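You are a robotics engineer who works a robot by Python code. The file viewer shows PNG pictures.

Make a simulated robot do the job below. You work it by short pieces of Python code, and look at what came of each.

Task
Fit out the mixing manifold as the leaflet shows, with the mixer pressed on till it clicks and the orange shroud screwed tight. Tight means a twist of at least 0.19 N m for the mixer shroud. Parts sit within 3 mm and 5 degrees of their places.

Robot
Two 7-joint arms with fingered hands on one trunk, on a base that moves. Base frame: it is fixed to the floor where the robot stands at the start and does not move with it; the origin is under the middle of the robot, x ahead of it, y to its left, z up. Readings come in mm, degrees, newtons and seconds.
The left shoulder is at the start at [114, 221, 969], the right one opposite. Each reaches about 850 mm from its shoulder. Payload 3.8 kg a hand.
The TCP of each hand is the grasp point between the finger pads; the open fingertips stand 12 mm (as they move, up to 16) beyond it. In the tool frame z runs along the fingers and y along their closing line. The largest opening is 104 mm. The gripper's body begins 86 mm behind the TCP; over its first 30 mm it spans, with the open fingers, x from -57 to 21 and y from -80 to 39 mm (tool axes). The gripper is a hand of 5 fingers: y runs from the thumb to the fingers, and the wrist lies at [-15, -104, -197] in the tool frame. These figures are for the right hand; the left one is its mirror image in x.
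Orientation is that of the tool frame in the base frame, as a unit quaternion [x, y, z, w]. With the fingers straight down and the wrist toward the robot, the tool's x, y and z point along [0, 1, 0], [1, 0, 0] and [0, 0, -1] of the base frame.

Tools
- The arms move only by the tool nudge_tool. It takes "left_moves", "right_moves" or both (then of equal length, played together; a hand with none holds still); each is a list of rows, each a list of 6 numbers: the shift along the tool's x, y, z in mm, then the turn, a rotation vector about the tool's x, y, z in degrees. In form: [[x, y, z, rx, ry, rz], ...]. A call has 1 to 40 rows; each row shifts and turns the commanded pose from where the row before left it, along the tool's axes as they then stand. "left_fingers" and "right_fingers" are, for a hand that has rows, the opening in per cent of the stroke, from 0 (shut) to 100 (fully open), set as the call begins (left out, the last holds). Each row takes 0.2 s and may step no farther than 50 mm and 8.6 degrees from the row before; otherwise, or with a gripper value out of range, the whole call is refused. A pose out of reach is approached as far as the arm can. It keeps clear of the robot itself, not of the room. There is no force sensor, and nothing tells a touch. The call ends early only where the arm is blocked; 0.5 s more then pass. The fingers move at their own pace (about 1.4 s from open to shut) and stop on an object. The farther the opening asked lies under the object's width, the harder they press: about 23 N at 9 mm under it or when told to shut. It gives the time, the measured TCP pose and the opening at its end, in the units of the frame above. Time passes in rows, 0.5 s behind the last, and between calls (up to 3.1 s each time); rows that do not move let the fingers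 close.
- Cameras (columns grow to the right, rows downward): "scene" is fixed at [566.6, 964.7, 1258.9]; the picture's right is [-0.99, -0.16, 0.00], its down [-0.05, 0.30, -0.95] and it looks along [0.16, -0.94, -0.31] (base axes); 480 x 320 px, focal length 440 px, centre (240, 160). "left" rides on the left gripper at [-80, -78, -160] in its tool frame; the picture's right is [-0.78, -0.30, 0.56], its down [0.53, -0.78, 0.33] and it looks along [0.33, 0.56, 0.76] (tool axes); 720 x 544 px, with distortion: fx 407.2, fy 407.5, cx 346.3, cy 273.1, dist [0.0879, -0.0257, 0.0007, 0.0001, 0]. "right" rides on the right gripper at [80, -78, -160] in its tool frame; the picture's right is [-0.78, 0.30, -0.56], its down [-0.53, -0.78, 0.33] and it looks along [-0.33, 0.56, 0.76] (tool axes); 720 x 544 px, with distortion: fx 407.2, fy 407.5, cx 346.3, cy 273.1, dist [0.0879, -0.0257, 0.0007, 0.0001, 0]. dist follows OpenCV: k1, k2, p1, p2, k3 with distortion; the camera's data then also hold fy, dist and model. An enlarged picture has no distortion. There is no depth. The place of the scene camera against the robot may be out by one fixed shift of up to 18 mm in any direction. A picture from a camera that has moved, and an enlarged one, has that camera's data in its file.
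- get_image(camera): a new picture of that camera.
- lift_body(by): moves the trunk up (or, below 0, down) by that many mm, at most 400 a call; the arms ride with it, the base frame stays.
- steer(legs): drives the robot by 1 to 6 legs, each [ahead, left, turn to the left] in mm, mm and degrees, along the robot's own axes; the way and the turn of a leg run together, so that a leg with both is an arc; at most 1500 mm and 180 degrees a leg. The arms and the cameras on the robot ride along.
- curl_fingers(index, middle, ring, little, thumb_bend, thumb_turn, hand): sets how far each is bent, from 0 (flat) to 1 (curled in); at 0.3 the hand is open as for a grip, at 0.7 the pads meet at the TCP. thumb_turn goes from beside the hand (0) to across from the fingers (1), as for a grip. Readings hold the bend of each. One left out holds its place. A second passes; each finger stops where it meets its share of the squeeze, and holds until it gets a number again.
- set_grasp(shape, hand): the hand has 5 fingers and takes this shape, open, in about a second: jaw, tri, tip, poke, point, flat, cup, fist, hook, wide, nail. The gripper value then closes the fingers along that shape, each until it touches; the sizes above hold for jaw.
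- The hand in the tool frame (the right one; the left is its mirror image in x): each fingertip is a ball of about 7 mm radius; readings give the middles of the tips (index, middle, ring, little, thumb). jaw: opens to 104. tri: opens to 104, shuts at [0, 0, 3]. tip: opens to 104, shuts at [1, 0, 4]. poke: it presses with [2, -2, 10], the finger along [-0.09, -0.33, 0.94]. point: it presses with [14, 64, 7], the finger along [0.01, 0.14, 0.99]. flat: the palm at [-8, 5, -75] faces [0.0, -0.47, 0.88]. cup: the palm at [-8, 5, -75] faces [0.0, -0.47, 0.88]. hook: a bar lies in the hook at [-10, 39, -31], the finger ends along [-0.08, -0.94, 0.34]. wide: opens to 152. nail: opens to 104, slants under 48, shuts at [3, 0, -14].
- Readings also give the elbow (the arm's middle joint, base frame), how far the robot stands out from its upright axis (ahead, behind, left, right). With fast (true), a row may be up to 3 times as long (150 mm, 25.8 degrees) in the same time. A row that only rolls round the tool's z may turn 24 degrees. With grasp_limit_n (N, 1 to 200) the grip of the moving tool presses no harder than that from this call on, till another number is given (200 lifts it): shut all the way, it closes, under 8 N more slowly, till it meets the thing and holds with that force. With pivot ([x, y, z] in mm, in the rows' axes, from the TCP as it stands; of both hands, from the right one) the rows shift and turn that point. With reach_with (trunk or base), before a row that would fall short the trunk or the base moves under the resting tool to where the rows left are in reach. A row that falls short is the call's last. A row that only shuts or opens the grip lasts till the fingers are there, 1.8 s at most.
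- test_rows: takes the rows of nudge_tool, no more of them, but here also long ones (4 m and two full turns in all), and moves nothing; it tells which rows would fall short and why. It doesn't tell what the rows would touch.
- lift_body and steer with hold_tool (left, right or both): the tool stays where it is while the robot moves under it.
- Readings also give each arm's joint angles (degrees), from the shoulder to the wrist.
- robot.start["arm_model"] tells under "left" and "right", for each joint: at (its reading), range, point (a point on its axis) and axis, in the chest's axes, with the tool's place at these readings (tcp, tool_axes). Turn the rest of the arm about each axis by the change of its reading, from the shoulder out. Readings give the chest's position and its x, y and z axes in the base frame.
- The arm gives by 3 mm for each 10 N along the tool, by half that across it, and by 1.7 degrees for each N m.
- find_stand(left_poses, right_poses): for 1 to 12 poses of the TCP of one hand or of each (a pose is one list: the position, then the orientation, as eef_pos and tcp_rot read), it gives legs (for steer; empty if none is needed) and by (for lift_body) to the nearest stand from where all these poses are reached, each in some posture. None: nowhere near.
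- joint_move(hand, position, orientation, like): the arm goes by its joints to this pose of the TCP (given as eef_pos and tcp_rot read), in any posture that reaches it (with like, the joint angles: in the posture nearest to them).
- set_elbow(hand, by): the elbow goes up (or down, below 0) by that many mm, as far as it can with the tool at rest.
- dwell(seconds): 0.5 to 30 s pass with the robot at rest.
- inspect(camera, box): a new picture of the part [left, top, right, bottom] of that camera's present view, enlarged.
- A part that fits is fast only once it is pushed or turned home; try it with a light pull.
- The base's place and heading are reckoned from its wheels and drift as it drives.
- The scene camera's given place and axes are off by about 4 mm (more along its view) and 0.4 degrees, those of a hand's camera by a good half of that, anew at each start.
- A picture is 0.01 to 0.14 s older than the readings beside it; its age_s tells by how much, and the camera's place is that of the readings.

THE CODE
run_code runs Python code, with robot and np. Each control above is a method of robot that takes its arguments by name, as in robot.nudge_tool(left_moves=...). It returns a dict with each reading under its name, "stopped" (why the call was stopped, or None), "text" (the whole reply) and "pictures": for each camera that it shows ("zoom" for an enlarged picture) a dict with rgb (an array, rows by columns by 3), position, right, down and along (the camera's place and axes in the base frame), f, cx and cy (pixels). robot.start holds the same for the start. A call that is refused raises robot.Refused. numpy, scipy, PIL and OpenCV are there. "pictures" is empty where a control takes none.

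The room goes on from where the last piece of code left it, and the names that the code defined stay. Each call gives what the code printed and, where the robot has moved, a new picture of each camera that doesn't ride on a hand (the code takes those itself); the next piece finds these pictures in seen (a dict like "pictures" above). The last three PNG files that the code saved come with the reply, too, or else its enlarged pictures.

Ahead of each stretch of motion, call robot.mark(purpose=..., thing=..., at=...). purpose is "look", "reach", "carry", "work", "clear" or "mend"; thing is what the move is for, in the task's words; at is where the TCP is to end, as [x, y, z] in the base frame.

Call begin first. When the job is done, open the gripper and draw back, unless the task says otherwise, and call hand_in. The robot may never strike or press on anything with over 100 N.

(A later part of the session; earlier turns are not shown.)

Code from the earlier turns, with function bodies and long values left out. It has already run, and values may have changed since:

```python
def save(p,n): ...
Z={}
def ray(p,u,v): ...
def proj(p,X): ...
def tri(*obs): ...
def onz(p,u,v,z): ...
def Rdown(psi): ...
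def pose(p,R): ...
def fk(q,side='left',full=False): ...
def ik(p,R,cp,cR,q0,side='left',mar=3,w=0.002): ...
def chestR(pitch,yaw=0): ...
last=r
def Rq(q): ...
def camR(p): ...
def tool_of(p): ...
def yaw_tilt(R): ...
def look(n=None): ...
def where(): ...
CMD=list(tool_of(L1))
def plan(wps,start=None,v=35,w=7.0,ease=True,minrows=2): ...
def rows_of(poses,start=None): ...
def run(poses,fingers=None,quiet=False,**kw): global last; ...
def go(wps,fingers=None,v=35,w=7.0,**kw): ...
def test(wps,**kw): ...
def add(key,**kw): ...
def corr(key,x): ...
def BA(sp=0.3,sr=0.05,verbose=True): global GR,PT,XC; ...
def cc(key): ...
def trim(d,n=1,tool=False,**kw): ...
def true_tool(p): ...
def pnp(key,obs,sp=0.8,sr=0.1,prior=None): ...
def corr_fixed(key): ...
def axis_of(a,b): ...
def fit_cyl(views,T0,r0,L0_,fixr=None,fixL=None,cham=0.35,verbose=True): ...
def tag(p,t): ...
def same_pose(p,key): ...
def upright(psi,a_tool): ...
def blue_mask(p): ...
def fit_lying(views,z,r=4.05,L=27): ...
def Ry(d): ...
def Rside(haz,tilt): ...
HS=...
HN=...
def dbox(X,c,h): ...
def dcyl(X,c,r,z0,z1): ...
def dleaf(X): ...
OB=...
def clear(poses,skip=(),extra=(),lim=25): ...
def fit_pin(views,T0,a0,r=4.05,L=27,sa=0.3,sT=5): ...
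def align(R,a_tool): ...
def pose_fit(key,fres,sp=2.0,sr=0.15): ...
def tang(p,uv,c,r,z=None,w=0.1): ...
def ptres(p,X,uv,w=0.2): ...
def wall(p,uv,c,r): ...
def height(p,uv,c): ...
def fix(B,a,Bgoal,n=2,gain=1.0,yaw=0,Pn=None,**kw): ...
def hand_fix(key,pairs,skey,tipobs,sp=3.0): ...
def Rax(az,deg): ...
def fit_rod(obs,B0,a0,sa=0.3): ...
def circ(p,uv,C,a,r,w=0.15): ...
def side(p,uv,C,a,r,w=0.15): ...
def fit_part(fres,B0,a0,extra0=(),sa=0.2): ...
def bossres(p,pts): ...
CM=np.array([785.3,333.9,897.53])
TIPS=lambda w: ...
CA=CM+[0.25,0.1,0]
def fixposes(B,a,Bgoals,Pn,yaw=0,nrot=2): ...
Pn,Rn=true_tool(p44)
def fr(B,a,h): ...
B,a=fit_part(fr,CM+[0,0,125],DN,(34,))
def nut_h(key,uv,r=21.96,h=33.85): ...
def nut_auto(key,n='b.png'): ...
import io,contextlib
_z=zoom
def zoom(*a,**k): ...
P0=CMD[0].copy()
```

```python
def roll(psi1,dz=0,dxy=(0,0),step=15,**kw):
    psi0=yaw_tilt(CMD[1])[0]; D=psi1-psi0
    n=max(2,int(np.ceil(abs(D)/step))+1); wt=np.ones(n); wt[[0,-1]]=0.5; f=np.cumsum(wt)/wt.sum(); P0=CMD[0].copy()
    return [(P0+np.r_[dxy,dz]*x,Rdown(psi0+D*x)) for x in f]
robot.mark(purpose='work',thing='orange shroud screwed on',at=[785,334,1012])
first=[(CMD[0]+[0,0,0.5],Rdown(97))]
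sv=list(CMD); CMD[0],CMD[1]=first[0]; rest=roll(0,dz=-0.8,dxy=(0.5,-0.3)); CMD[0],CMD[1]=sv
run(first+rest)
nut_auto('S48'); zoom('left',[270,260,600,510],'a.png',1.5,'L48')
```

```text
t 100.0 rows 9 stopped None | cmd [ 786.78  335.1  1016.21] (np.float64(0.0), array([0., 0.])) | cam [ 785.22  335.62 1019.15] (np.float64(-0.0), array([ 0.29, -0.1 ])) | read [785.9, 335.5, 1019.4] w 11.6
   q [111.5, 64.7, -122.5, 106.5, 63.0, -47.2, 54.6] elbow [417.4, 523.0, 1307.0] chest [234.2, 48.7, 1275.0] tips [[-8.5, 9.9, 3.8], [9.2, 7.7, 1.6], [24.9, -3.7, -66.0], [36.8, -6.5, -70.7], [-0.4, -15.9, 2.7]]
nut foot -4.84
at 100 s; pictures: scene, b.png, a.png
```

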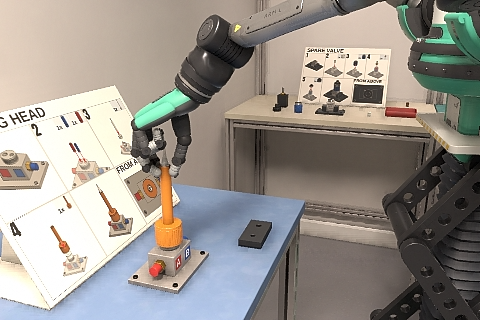

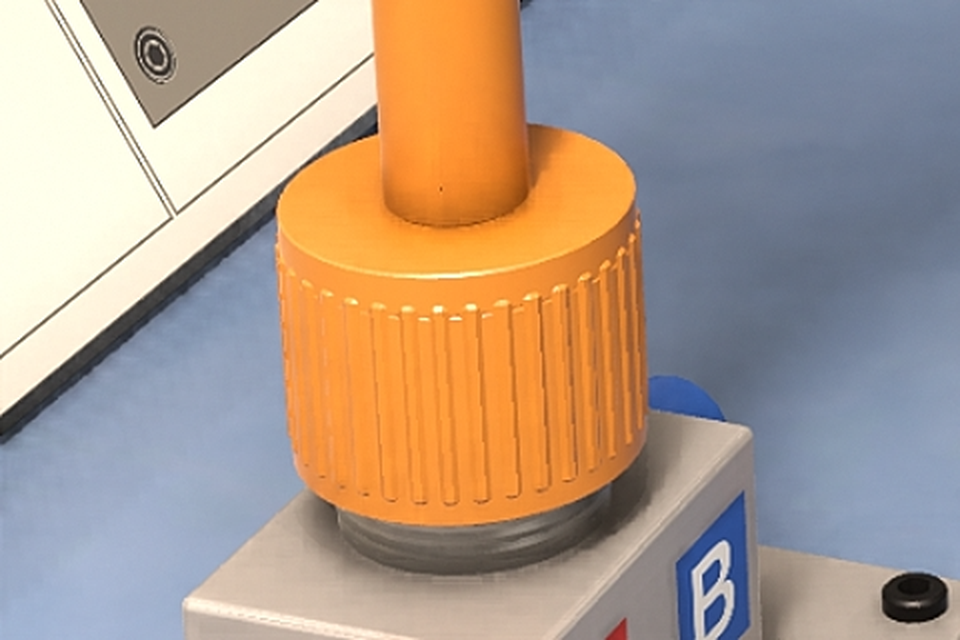

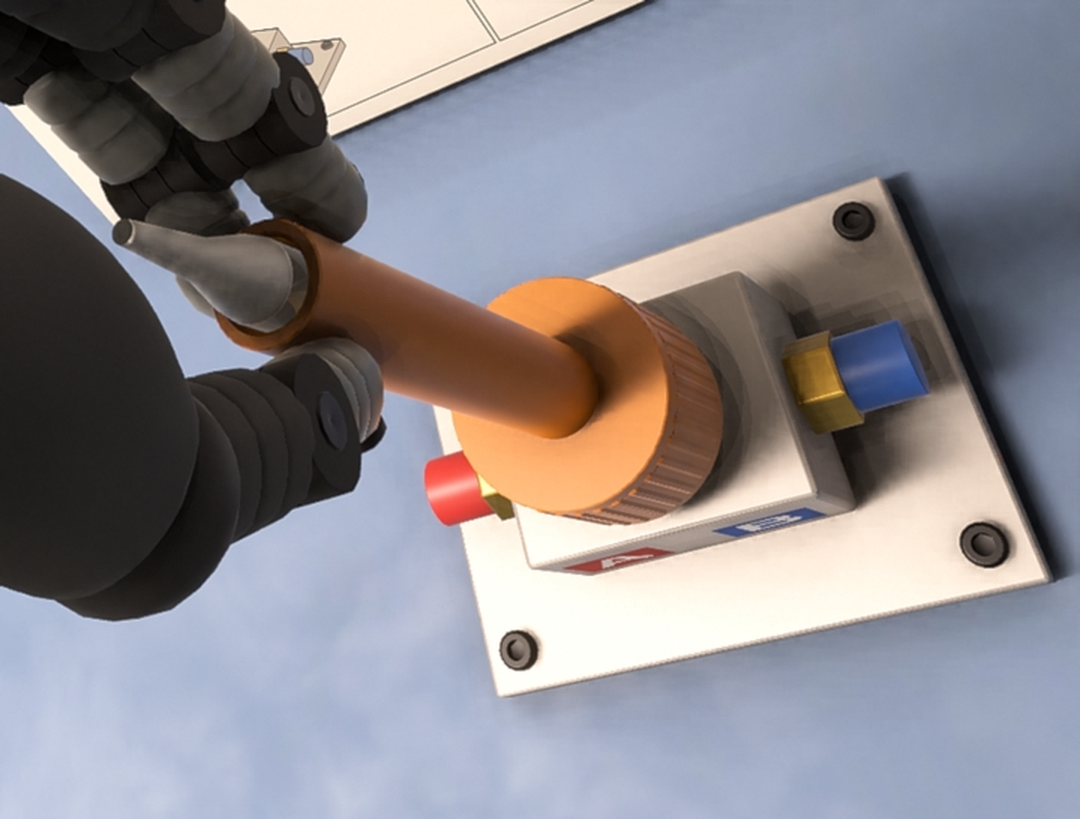

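```python
pl=roll(-130,dz=-0.3); clear(pl)
run(pl)
nut_auto('S49'); zoom('left',[270,260,600,510],'a.png',1.5,'L49')
```

```text
rows 10 near: [(14.4, ('mix', 'iDIP'), 9), (24.7, ('mix', 'tIP'), 0)]
t 102.4 rows 10 stopped None | cmd [ 786.78  335.1  1015.91] (np.float64(-130.0), array([0., 0.])) | cam [ 790.41  333.9  1017.92] (np.float64(-130.04), array([ 0.21, -0.66])) | read [786.4, 332.4, 1019.4] w 10.8
   q [89.8, 31.1, -99.9, 35.4, 128.6, -104.0, -124.9] elbow [534.6, 395.6, 1257.8] chest [236.1, 49.8, 1273.5] tips [[-9.6, 13.8, 4.1], [9.2, 7.7, 1.6], [24.9, -3.7, -66.0], [36.8, -6.5, -70.7], [1.1, -14.1, 2.0]]
nut foot -5.48
at 102 s; pictures: scene, b.png, a.png
```

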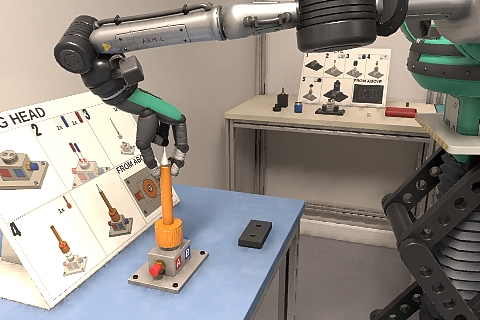

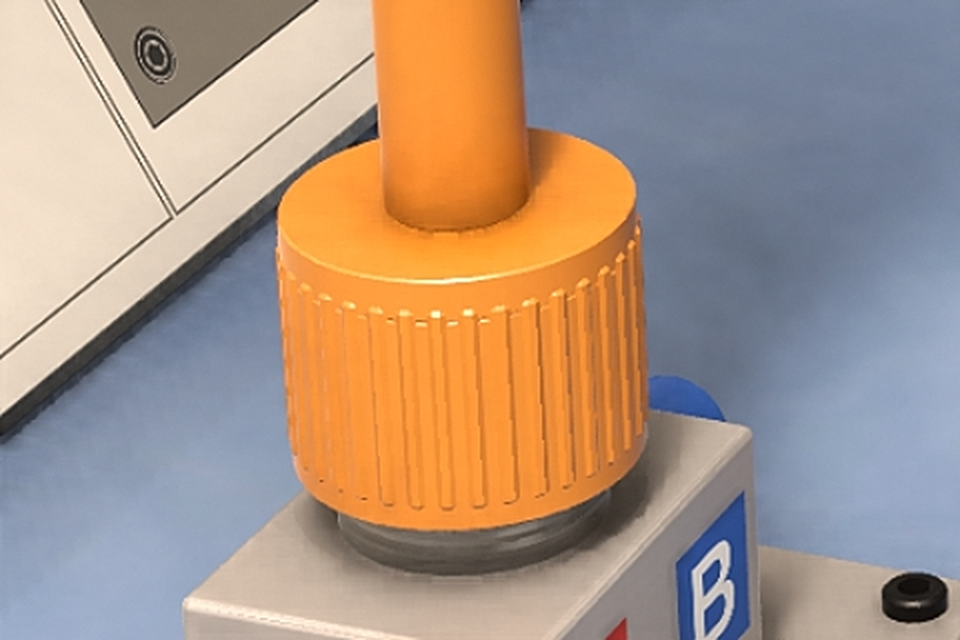

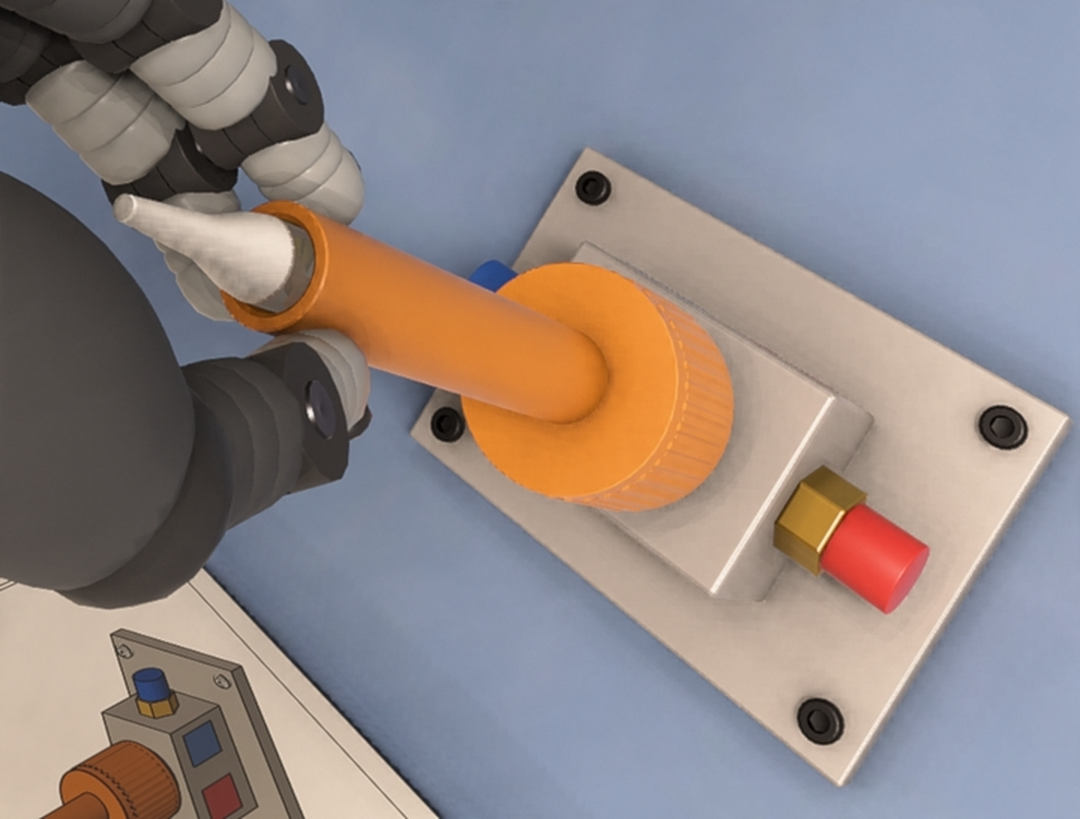

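```python
def axisP(psi,z):
    return np.array([np.interp(psi,[-130,0,110],[785.8,786.6,786.4]),np.interp(psi,[-130,0,110],[333.9,335.0,335.6]),z])
def sweep(psi0,psi1,z0,z1,step):
    D=psi1-psi0; n=int(np.ceil(abs(D)/step))+1; wt=np.ones(n); wt[[0,-1]]=0.5; f=np.cumsum(wt)/wt.sum()
    return [(axisP(psi0+D*x,z0+(z1-z0)*x),Rdown(psi0+D*x)) for x in f]
H=[-5.48]; PSI=[-130]
def stroke(force=12,p0=110,p1=-130,key='S50',step=18):
    zc=897.53+133.4+H[-1]-6.5-1.5
    run([(axisP(PSI[0],zc),Rdown(PSI[0]))]*2+sweep(PSI[0],p0,zc,zc,21),fingers=30,grasp_limit_n=200)
    h0=nut_auto(key+'a','c.png')
    trim([0,0,0],fingers=0,grasp_limit_n=force,quiet=True); print('   closed',last['left_fingertips'])
    run(sweep(p0,p1,zc,zc-1.6,step)); PSI[0]=p1
    h=nut_auto(key); print('advance',round(h0-h,2),'per turn',round((h0-h)*360/(p0-p1),2)); H.append(h)
    zoom('left',[270,260,600,510],'a.png',1.5,'L'+key[1:])
stroke()
```

```text
t 105.9 rows 15 stopped None | cmd [ 786.4   335.6  1017.45] (np.float64(110.0), array([0., 0.])) | cam [ 787.1   331.66 1018.34] (np.float64(110.26), array([ 0.19, -0.02])) | read [786.2, 334.9, 1019.8] w 31.7
   q [98.5, 31.9, -109.9, 71.9, 80.8, -107.4, 147.0] elbow [530.9, 400.7, 1290.1] chest [235.4, 50.2, 1271.9] tips [[-9.3, 22.9, 4.4], [9.9, 22.5, 4.5], [24.7, -6.7, -54.5], [36.8, -8.0, -61.9], [-0.3, -23.5, 3.2]]
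nut foot -5.45
   closed [[-8.6, 9.1, 3.8], [8.9, 13.0, 4.3], [24.3, -6.8, -57.8], [35.7, -7.5, -64.0], [0.5, -13.7, 1.8]]
t 110.9 rows 15 stopped None | cmd [ 785.8   333.9  1015.85] (np.float64(-130.0), array([0., 0.])) | cam [ 785.92  336.68 1016.96] (np.float64(-129.74), array([0.21, 0.1 ])) | read [783.6, 336.6, 1019.5] w 10.7
   q [90.8, 32.5, -100.8, 38.1, 128.7, -103.1, -123.6] elbow [534.8, 405.9, 1259.8] chest [234.1, 50.6, 1271.2] tips [[-8.6, 9.1, 3.8], [8.8, 11.8, 2.8], [24.7, -3.8, -65.5], [37.6, -5.0, -70.1], [-0.1, -11.7, 2.0]]
nut foot -6.69
advance 1.24 per turn 1.86
at 111 s; pictures: scene, c.png, b.png, a.png
```

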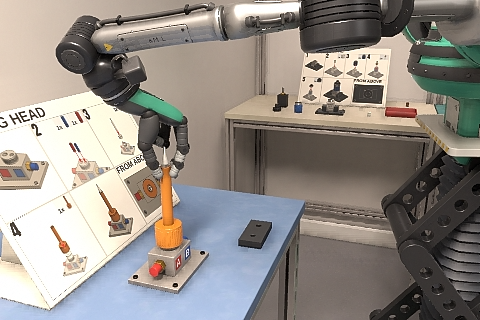

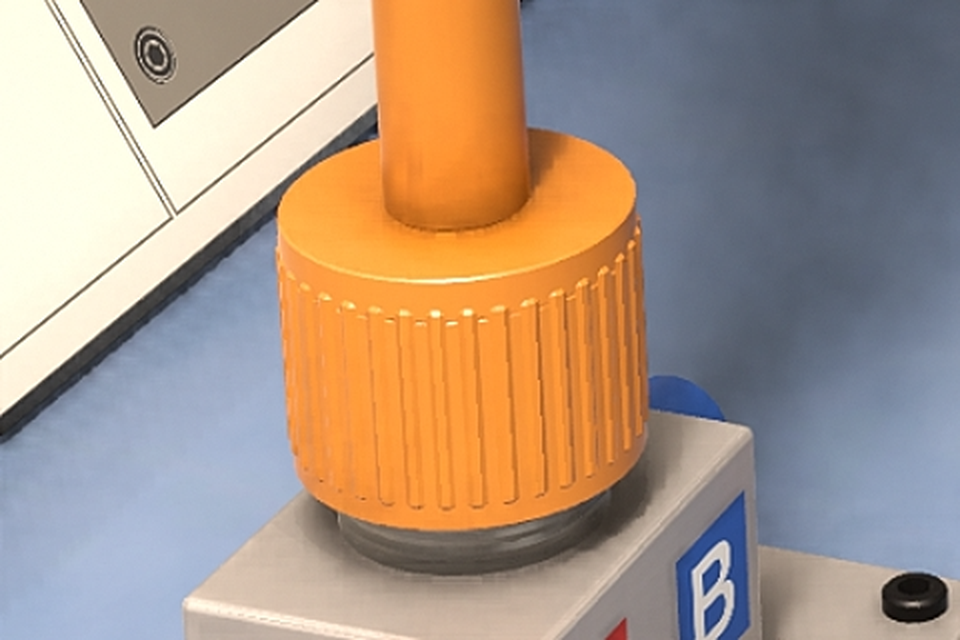

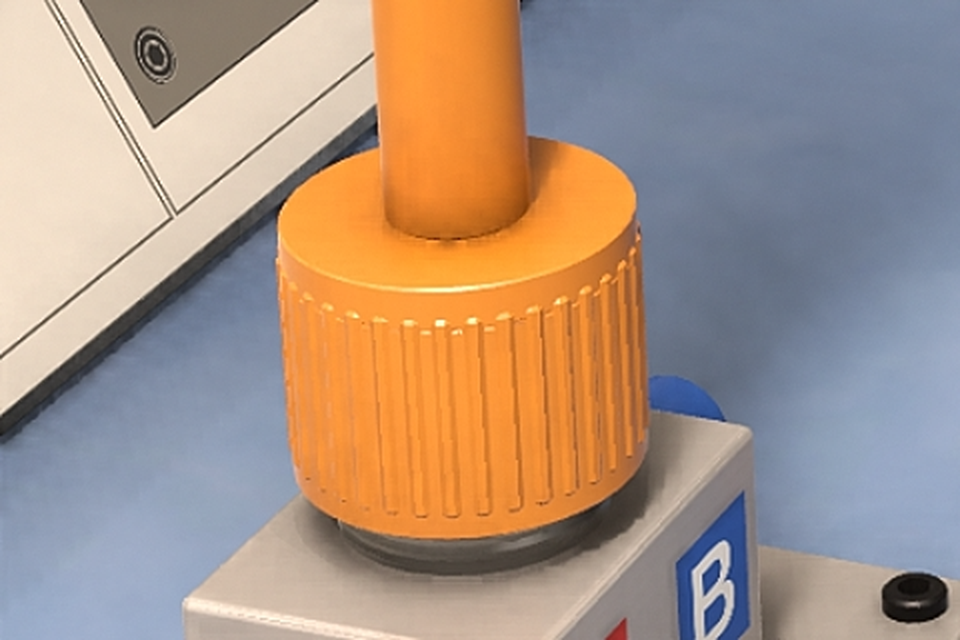

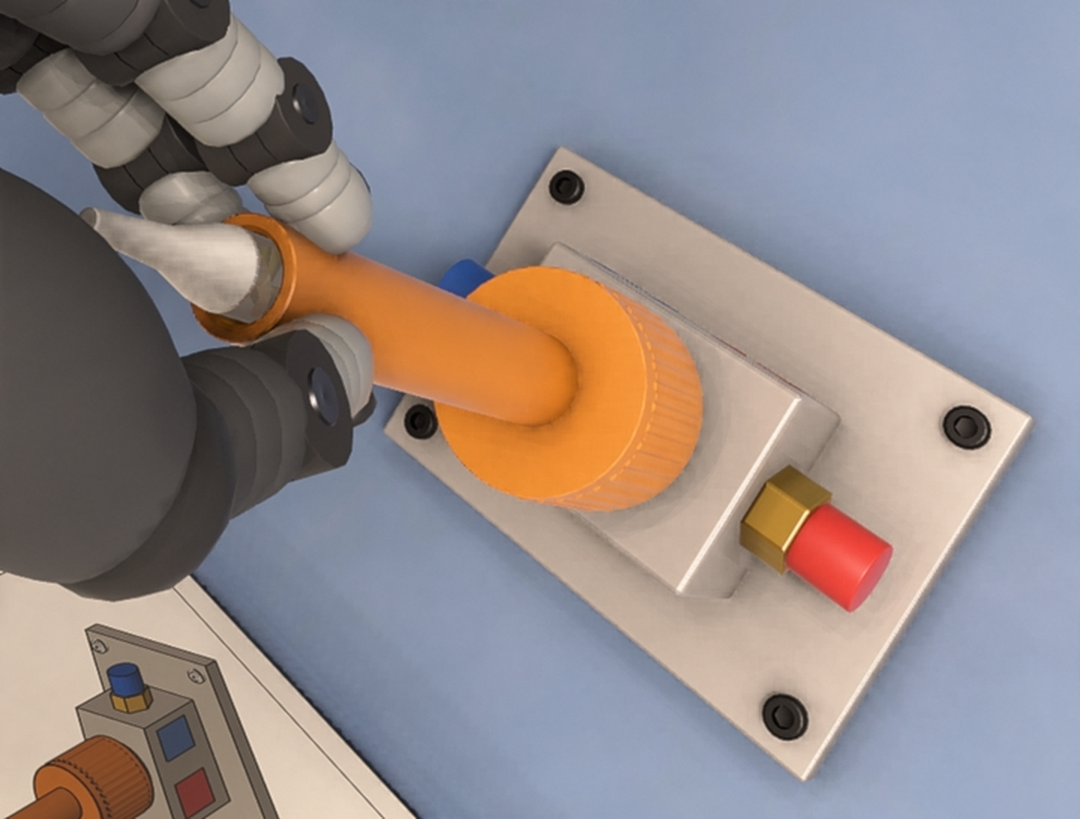

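```python
stroke(key='S51')
```

```text
t 115.5 rows 15 stopped None | cmd [ 786.4   335.6  1016.24] (np.float64(110.0), array([0., 0.])) | cam [ 788.04  331.94 1018.61] (np.float64(110.26), array([ 0.28, -0.13])) | read [786.1, 335.4, 1018.2] w 31.0
   q [96.3, 32.6, -106.6, 72.0, 78.2, -108.7, 146.8] elbow [533.0, 406.9, 1281.7] chest [234.3, 48.8, 1272.9] tips [[-8.7, 23.5, 4.0], [9.3, 22.3, 3.2], [25.1, -6.8, -56.2], [36.8, -8.0, -61.8], [-0.4, -24.0, 3.3]]
nut foot -6.7
   closed [[-8.9, 9.2, 4.0], [9.3, 11.8, 4.4], [24.8, -7.0, -56.4], [36.1, -7.9, -62.9], [-0.3, -13.5, 3.3]]
t 120.2 rows 15 stopped None | cmd [ 785.8   333.9  1014.64] (np.float64(-130.0), array([0., 0.])) | cam [ 786.59  338.05 1015.95] (np.float64(-129.82), array([ 0.23, -0.15])) | read [784.1, 334.6, 1017.8] w 9.0
   q [89.1, 32.5, -98.0, 37.8, 126.7, -103.3, -123.5] elbow [533.8, 404.2, 1254.2] chest [234.4, 50.6, 1273.6] tips [[-8.9, 9.2, 4.0], [8.7, 11.4, 3.4], [25.6, -4.2, -64.9], [36.6, -5.8, -70.0], [-0.2, -12.7, 2.8]]
nut foot -8.08
advance 1.38 per turn 2.07
at 120 s; pictures: scene, c.png, b.png, a.png
```

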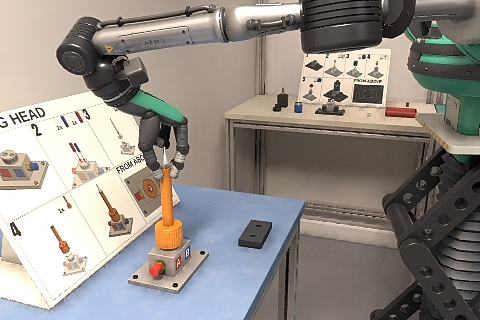

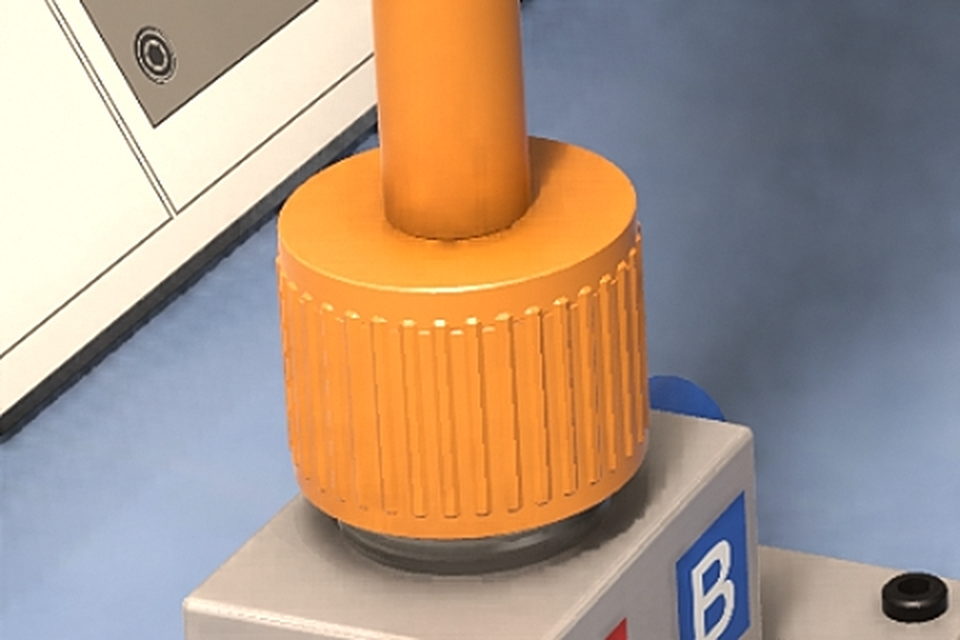

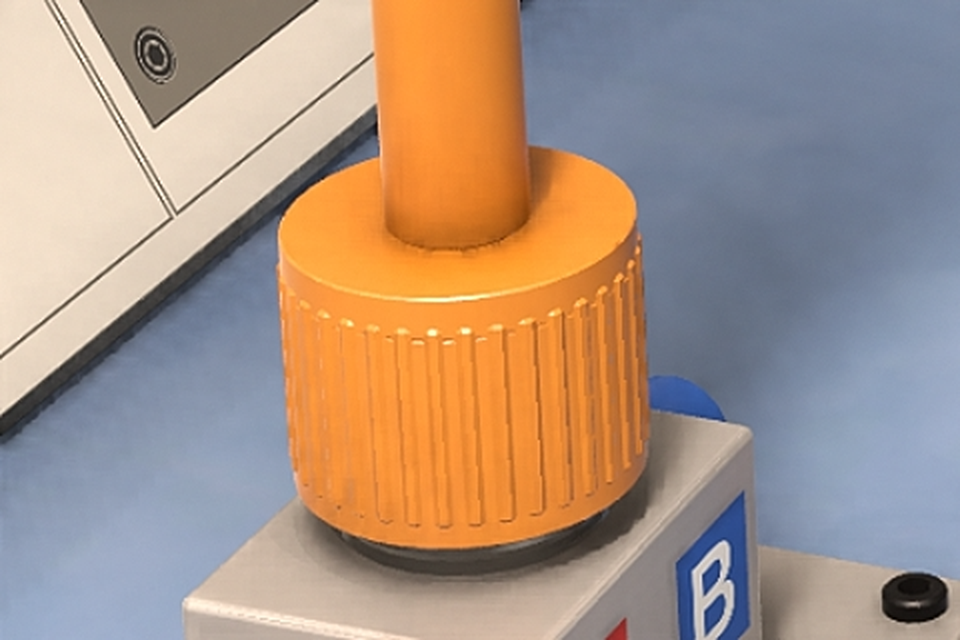

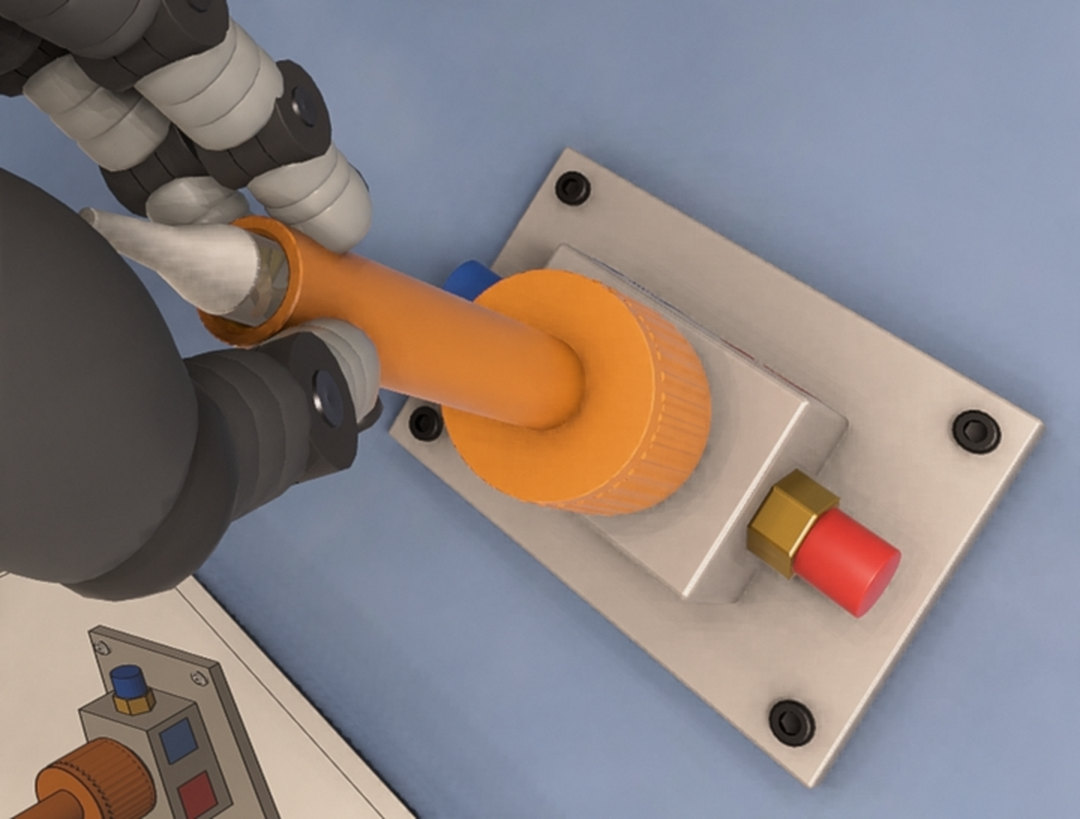

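```python
def stroke(force=12,p0=110,p1=-130,key='S50',step=18,parts=2):
    zc=897.53+133.4+H[-1]-6.5-1.5
    run([(axisP(PSI[0],zc),Rdown(PSI[0]))]*2+sweep(PSI[0],p0,zc,zc,21),fingers=30,grasp_limit_n=200,quiet=True)
    h0=nut_auto(key+'a','c.png')
    trim([0,0,0],fingers=0,grasp_limit_n=force,quiet=True); print('   closed',last['left_fingertips'])
    ps=np.linspace(p0,p1,parts+1); ok=True
    for a_,b_ in zip(ps[:-1],ps[1:]):
        run(sweep(a_,b_,zc-1.5*(p0-a_)/240,zc-1.5*(p0-b_)/240,step)); PSI[0]=b_
        h=nut_auto(key); exp=(a_-b_)/180; print('advance',round(h0-h,2),'expected',round(exp,2)); H.append(h)
        if h0-h<0.72*exp: ok=False; break
        h0=h
    zoom('left',[270,260,600,510],'a.png',1.5,'L'+key[1:]); return ok
print(stroke(key='S52'))
```

```text
nut foot -8.13
   closed [[-9.1, 9.1, 4.3], [8.6, 9.6, 3.7], [25.1, -7.0, -60.2], [35.3, -8.5, -65.9], [0.4, -15.1, 2.9]]
t 128.7 rows 8 stopped None | cmd [ 786.54  334.92 1014.1 ] (np.float64(-10.0), array([0., 0.])) | cam [ 784.34  333.83 1015.84] (np.float64(-10.13), array([0.42, 0.16])) | read [784.7, 334.6, 1015.8] w 9.5
   q [105.2, 67.2, -115.9, 105.0, 68.6, -43.5, 38.1] elbow [411.7, 531.1, 1292.6] chest [233.9, 49.9, 1275.9] tips [[-9.1, 9.1, 4.3], [8.6, 9.6, 3.7], [25.2, -4.6, -64.8], [37.1, -6.7, -70.5], [-1.4, -14.1, 2.6]]
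nut foot -8.65
advance 0.52 expected 0.67
t 130.8 rows 8 stopped None | cmd [ 785.8   333.9  1013.35] (np.float64(-130.0), array([0., 0.])) | cam [ 785.72  336.27 1016.1 ] (np.float64(-130.02), array([ 0.48, -0.2 ])) | read [783.2, 334.6, 1016.3] w 9.2
   q [90.9, 32.7, -101.9, 38.7, 129.7, -102.5, -124.0] elbow [537.6, 404.9, 1254.5] chest [235.4, 50.8, 1269.9] tips [[-9.1, 9.1, 4.3], [7.9, 10.3, 4.0], [25.2, -4.6, -64.8], [37.1, -6.7, -70.5], [1.2, -14.2, 3.0]]
nut foot -9.35
advance 0.7 expected 0.67
True
at 131 s; pictures: scene, c.png, b.png, a.png
```

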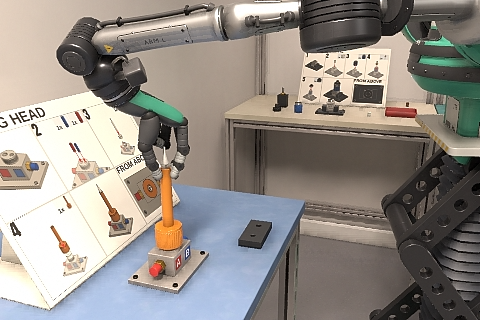

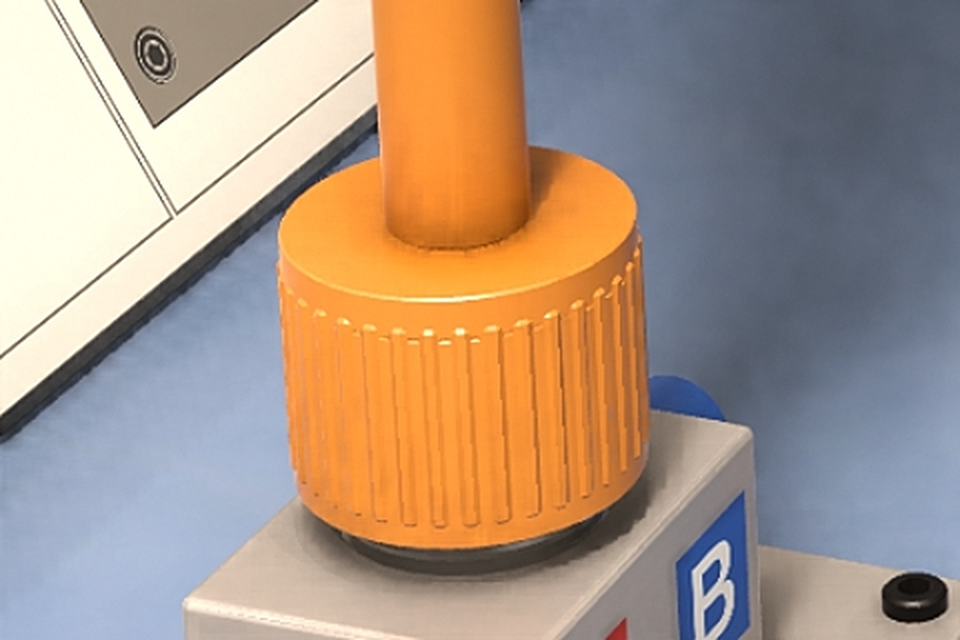

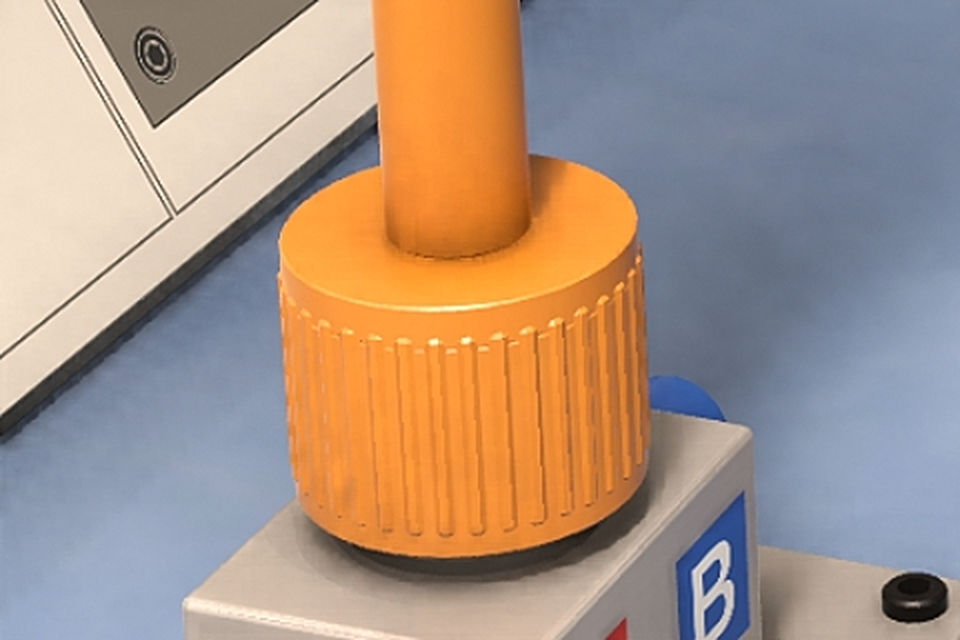

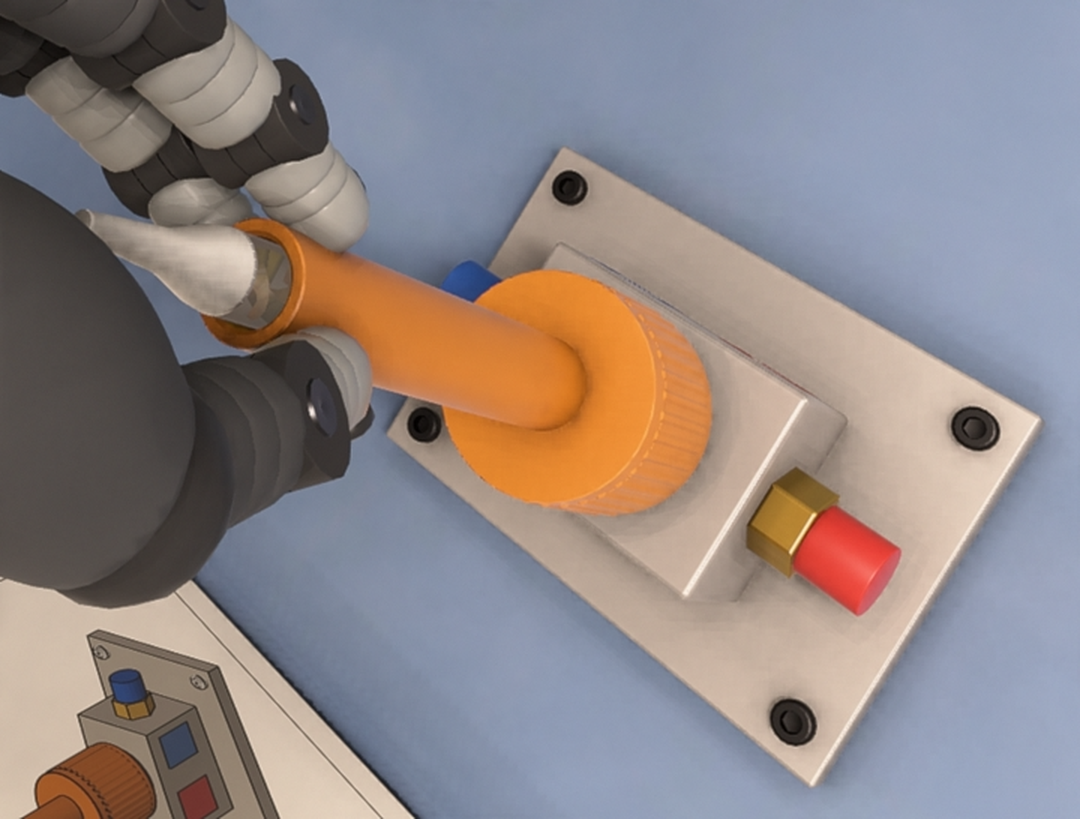

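```python
def nut_auto(key,n='b.png'):
    p=zoom('scene',[137,208,203,256],n,2,key); return nut_meas(key)
def nut_meas(key):
    im=np.asarray(Z[key]['rgb']).astype(float); o=(im[...,0]-im[...,2])/(im.sum(2)+1); vs=[]
    for u in range(270,296):      # back rim of the nut's top against the blue table
        col=o[30:110,u]; i=np.where(col>0.12)[0].min(); vs.append(30+i-(col[i]-0.12)/(col[i]-col[i-1])+0.5)
    pp=corr_fixed(key); hs=[]
    for u,v in zip(range(270,296),vs):
        hs.append(wall(pp,(2*u+1,2*v),CA,21.96)[2]-33.85-897.53)
    return float(np.round(np.median(hs),2))
print([(k,nut_meas(k)) for k in ('S47','S48','S49','S50a','S50','S51a','S51','S52a','S52')])
H[-1]=nut_meas('S52')
print(stroke(key='S53'),H[-3:])
```

```text
[('S47', -4.08), ('S48', -4.56), ('S49', -5.15), ('S50a', -5.17), ('S50', -6.36), ('S51a', -6.42), ('S51', -7.65), ('S52a', -7.71), ('S52', -8.89)]
   closed [[-9.4, 10.1, 4.6], [7.7, 11.2, 3.8], [25.5, -6.0, -55.0], [36.4, -8.2, -61.9], [0.0, -16.8, 2.9]]
t 138.7 rows 8 stopped None | cmd [ 786.54  334.92 1013.29] (np.float64(-10.0), array([0., 0.])) | cam [ 783.83  334.19 1015.62] (np.float64(-9.84), array([0.39, 0.1 ])) | read [784.2, 333.0, 1015.0] w 12.6
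   q [106.6, 67.1, -117.1, 105.3, 68.7, -43.6, 38.7] elbow [409.0, 528.1, 1294.7] chest [234.8, 51.1, 1273.8] tips [[-9.3, 9.6, 3.1], [8.9, 10.1, 2.7], [25.4, -4.9, -64.1], [36.9, -5.9, -69.3], [-1.3, -14.0, 1.6]]
advance 0.54 expected 0.67
t 140.8 rows 8 stopped None | cmd [ 785.8   333.9  1012.54] (np.float64(-130.0), array([0., 0.])) | cam [ 787.56  336.17 1014.53] (np.float64(-129.75), array([ 0.28, -0.3 ])) | read [784.2, 336.1, 1015.7] w 12.6
   q [88.4, 32.2, -97.3, 37.1, 126.1, -103.4, -123.9] elbow [534.9, 401.8, 1253.7] chest [235.2, 50.3, 1275.2] tips [[-9.3, 9.6, 3.1], [8.5, 12.1, 2.7], [25.4, -4.9, -64.1], [36.9, -5.9, -69.3], [0.9, -13.3, 2.2]]
advance 0.69 expected 0.67
True [-8.89, -9.47, -10.16]
at 141 s; pictures: scene, c.png, b.png, a.png
```

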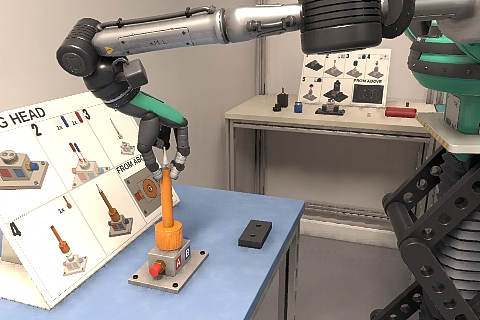

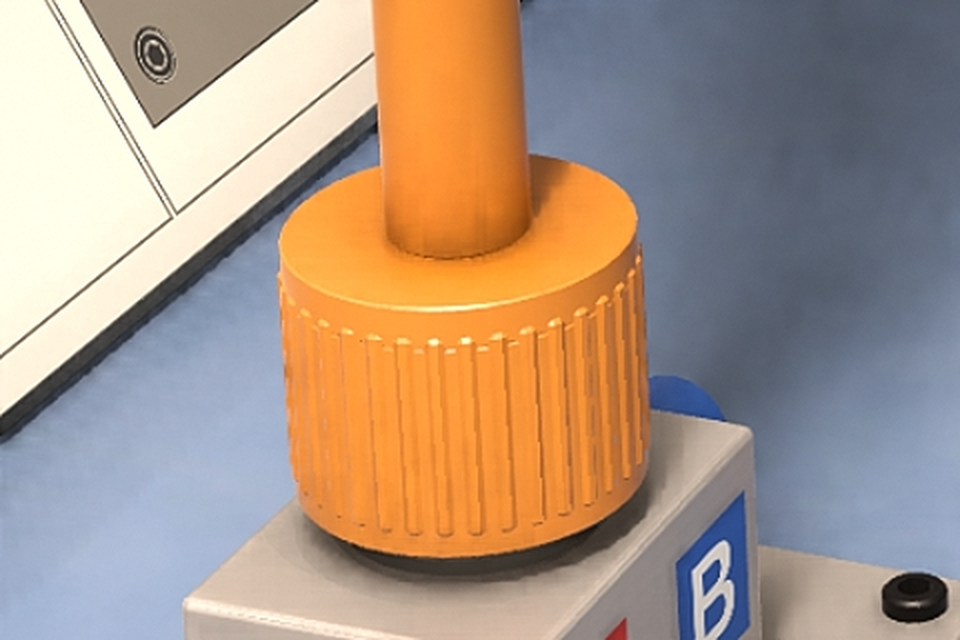

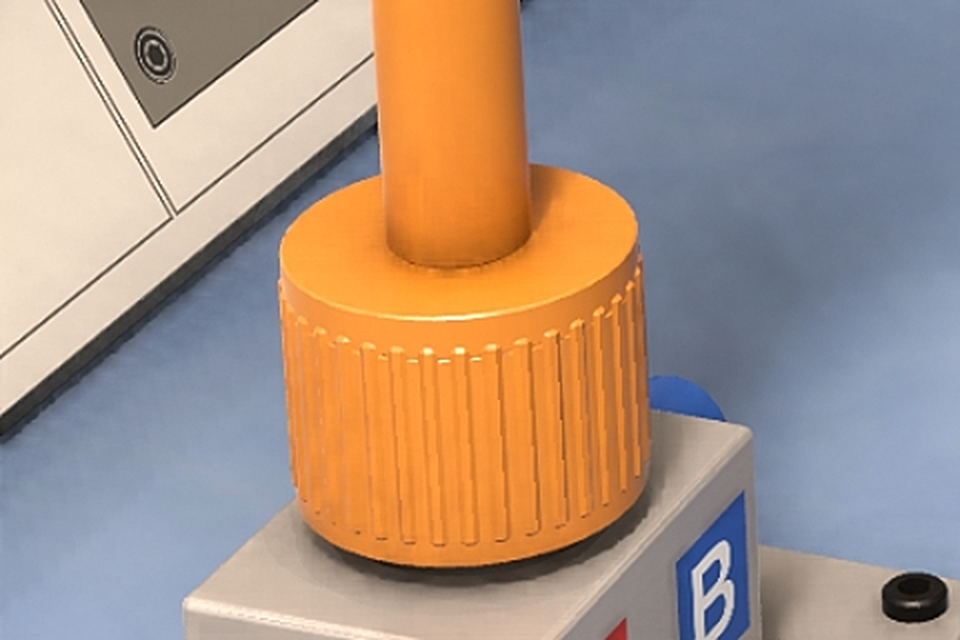

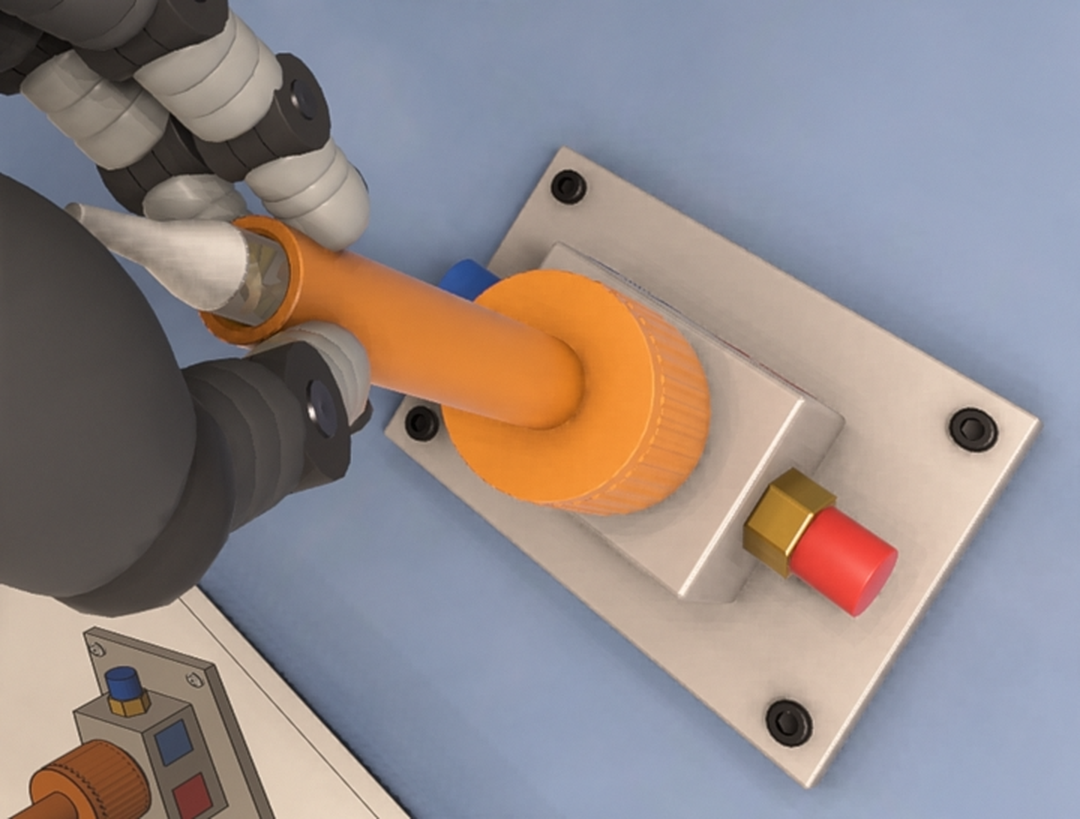

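```python
print(stroke(key='S54'),H[-3:])
```

```text
closed [[-8.8, 8.8, 4.0], [9.1, 12.8, 3.7], [24.9, -7.3, -56.4], [36.3, -7.1, -62.0], [-0.2, -15.0, 3.3]]
t 149.0 rows 8 stopped None | cmd [ 786.54  334.92 1012.02] (np.float64(-10.0), array([0., 0.])) | cam [ 784.22  330.21 1014.25] (np.float64(-10.11), array([0.17, 0.07])) | read [783.8, 330.4, 1014.0] w 9.9
   q [107.2, 66.5, -118.0, 105.0, 69.1, -43.1, 38.8] elbow [415.1, 530.4, 1296.2] chest [234.0, 48.2, 1275.4] tips [[-8.4, 6.4, 3.1], [8.9, 11.2, 3.2], [25.2, -4.1, -65.3], [37.1, -4.3, -70.5], [-5.8, -10.8, 1.6]]
advance 0.22 expected 0.67
False [-9.47, -10.16, -10.42]
at 149 s; pictures: scene, c.png, b.png, a.png
```

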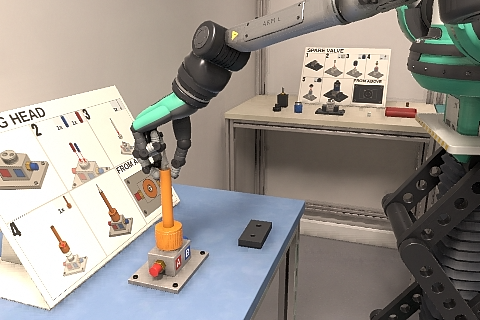

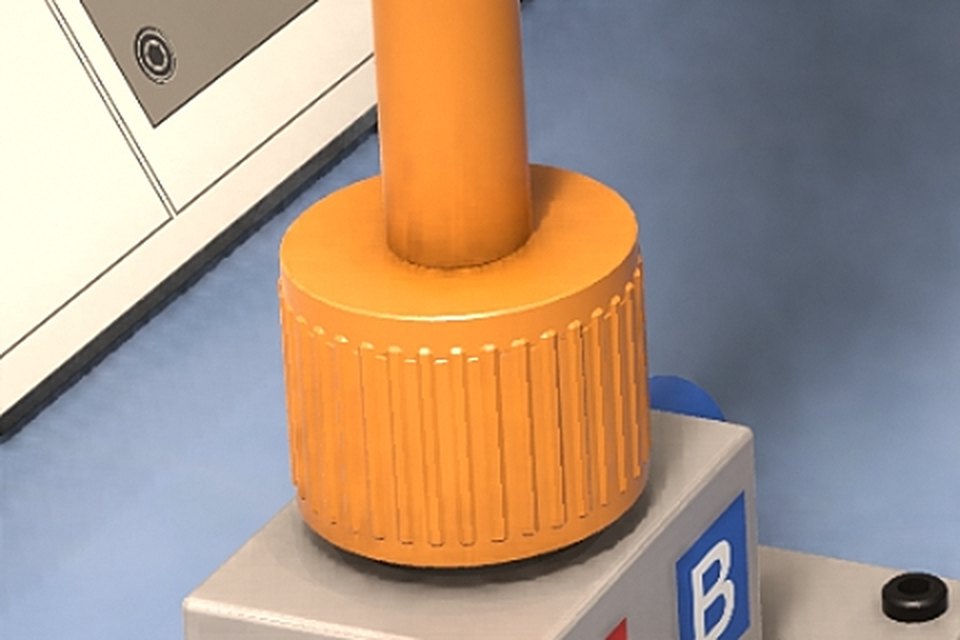

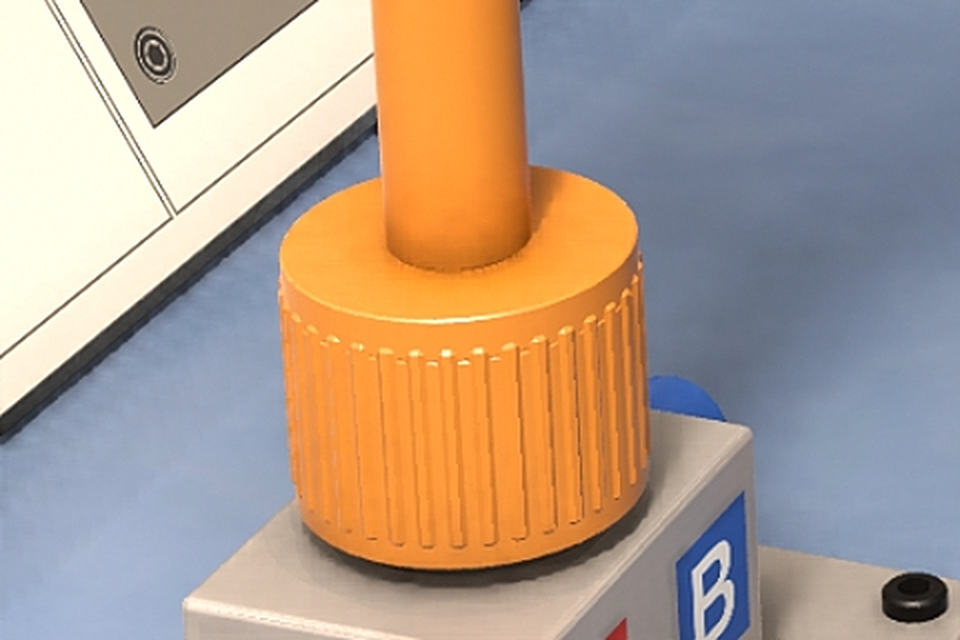

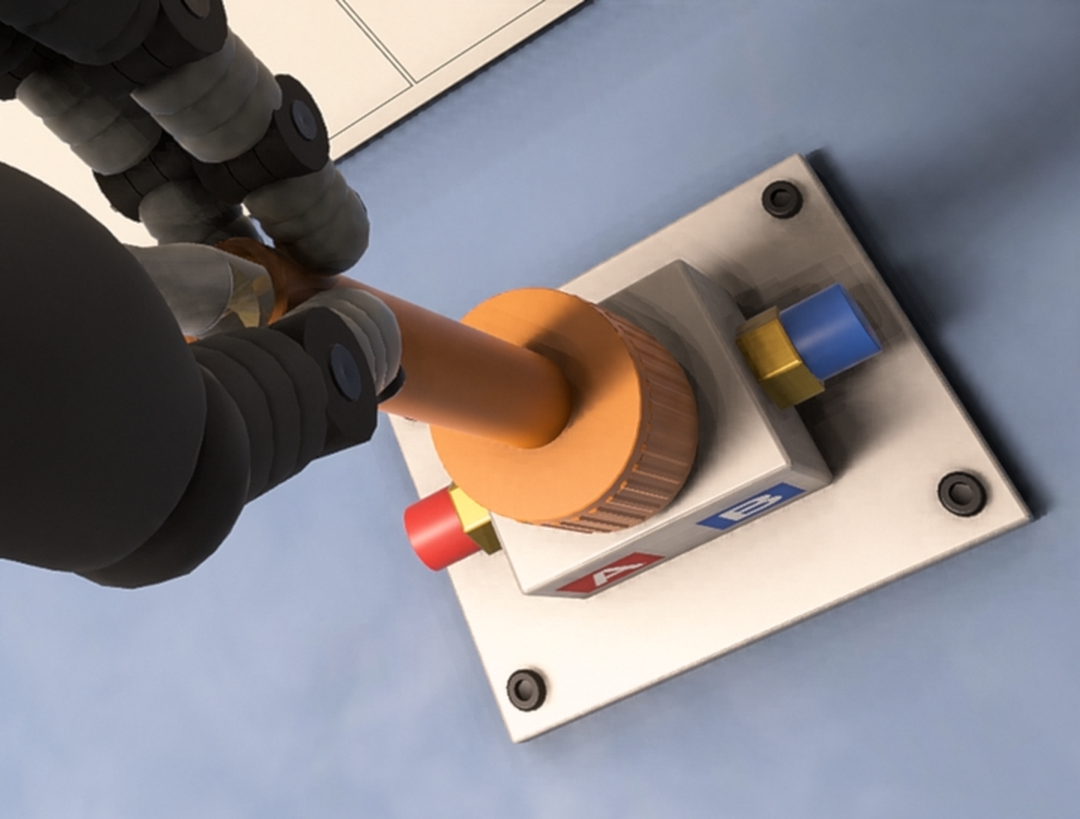

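```python
def Rnut(psi,al): return Rdown(psi)@Ry(-al)
print(Rnut(-10,55))
OB['mix']=lambda X:min(dcyl(X,CM,6,897,1057),dcyl(X,CM,9,897,1020.5),dcyl(X,CM,22.5,887,921))
HS0=list(HS); HN0=list(HN)
# open three-finger hand
HS[:]=[((-12,28,-80),11),((-9,60,-42),9),((-9,52,-14),8),((-9,44,4),8),((8,30,-80),11),((9,60,-42),9),((9,52,-14),8),((9,44,4),8),((28,28,-80),11),((27,38,-33),9),((25,10,-32),8),((25,-6,-58),8),((46,22,-85),11),((42,32,-45),8),
    ((0,-44,3),9),((0,-50,-22),10),((-2,-50,-50),12),((0,-52,-85),18),((0,0,-100),24),((35,0,-100),22),((15,-35,-125),35),((15,-70,-155),37),((15,-104,-197),50),((-85,-84,-171),24),((-50,-80,-165),12)]
HN[:]=['iMCP','iPIP','iDIP','iTip','mMCP','mPIP','mDIP','mTip','rMCP','rPIP','rDIP','rTip','lMCP','lPIP','tTip','tIP','tMCP','tCMC','palm1','palm2','palm3','flange','wrist','cam','brk']
def nutP(psi,al,z): 
    R=Rnut(psi,al); return np.array([786.7,334.8,z])-R@[0,0.5,3.5],R
W=[nutP(2,18,1008),nutP(18,40,975),nutP(32,53,930),nutP(35,55,905.5)]
pl=[(CMD[0].copy(),CMD[1])]*2+plan(W,v=20,w=7.5); clear(pl,lim=20)
tw=[nutP(p,55,905.5) for p in (28,21,14,7,0,-7)]; clear(tw,lim=20)
r=robot.test_rows(left_moves=rows_of(pl+tw)); print(r['text'][:400])
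```

```text
[[ 0.1   0.98 -0.14]
 [ 0.56 -0.17 -0.81]
 [-0.82  0.   -0.57]]
rows 15 near: [(8.2, ('block', 'mTip'), 14), (11.3, ('mix', 'tTip'), 13), (14.3, ('mix', 'rDIP'), 14), (14.9, ('block', 'tTip'), 14), (14.9, ('mix', 'mTip'), 12), (15.0, ('mix', 'iTip'), 13), (15.6, ('block', 'rDIP'), 14), (16.4, ('mix', 'rTip'), 0), (17.9, ('boss', 'tTip'), 14), (19.3, ('fit', 'rPIP'), 14), (19.7, ('fit', 'lPIP'), 14)]
rows 6 near: [(9.3, ('block', 'mTip'), 0), (11.3, ('mix', 'tTip'), 0), (14.5, ('mix', 'iTip'), 5), (14.5, ('mix', 'rDIP'), 0), (14.7, ('mix', 'mTip'), 5), (16.3, ('block', 'tTip'), 0), (16.6, ('block', 'rDIP'), 0), (18.0, ('boss', 'tTip'), 0), (18.3, ('fit', 'lPIP'), 0), (19.3, ('fit', 'rPIP'), 1), (20.0, ('boss', 'mTip'), 5)]
every row is in reach
left fingertips at the last pose, as now bent (base frame): [[791.0, 330.0, 914.0], [797.0, 339.0, 900.0], [790.0, 406.0, 927.0], [790.0, 417.0, 920.0], [774.0, 334.0, 912.0]]
at 149 s; pictures: scene
```

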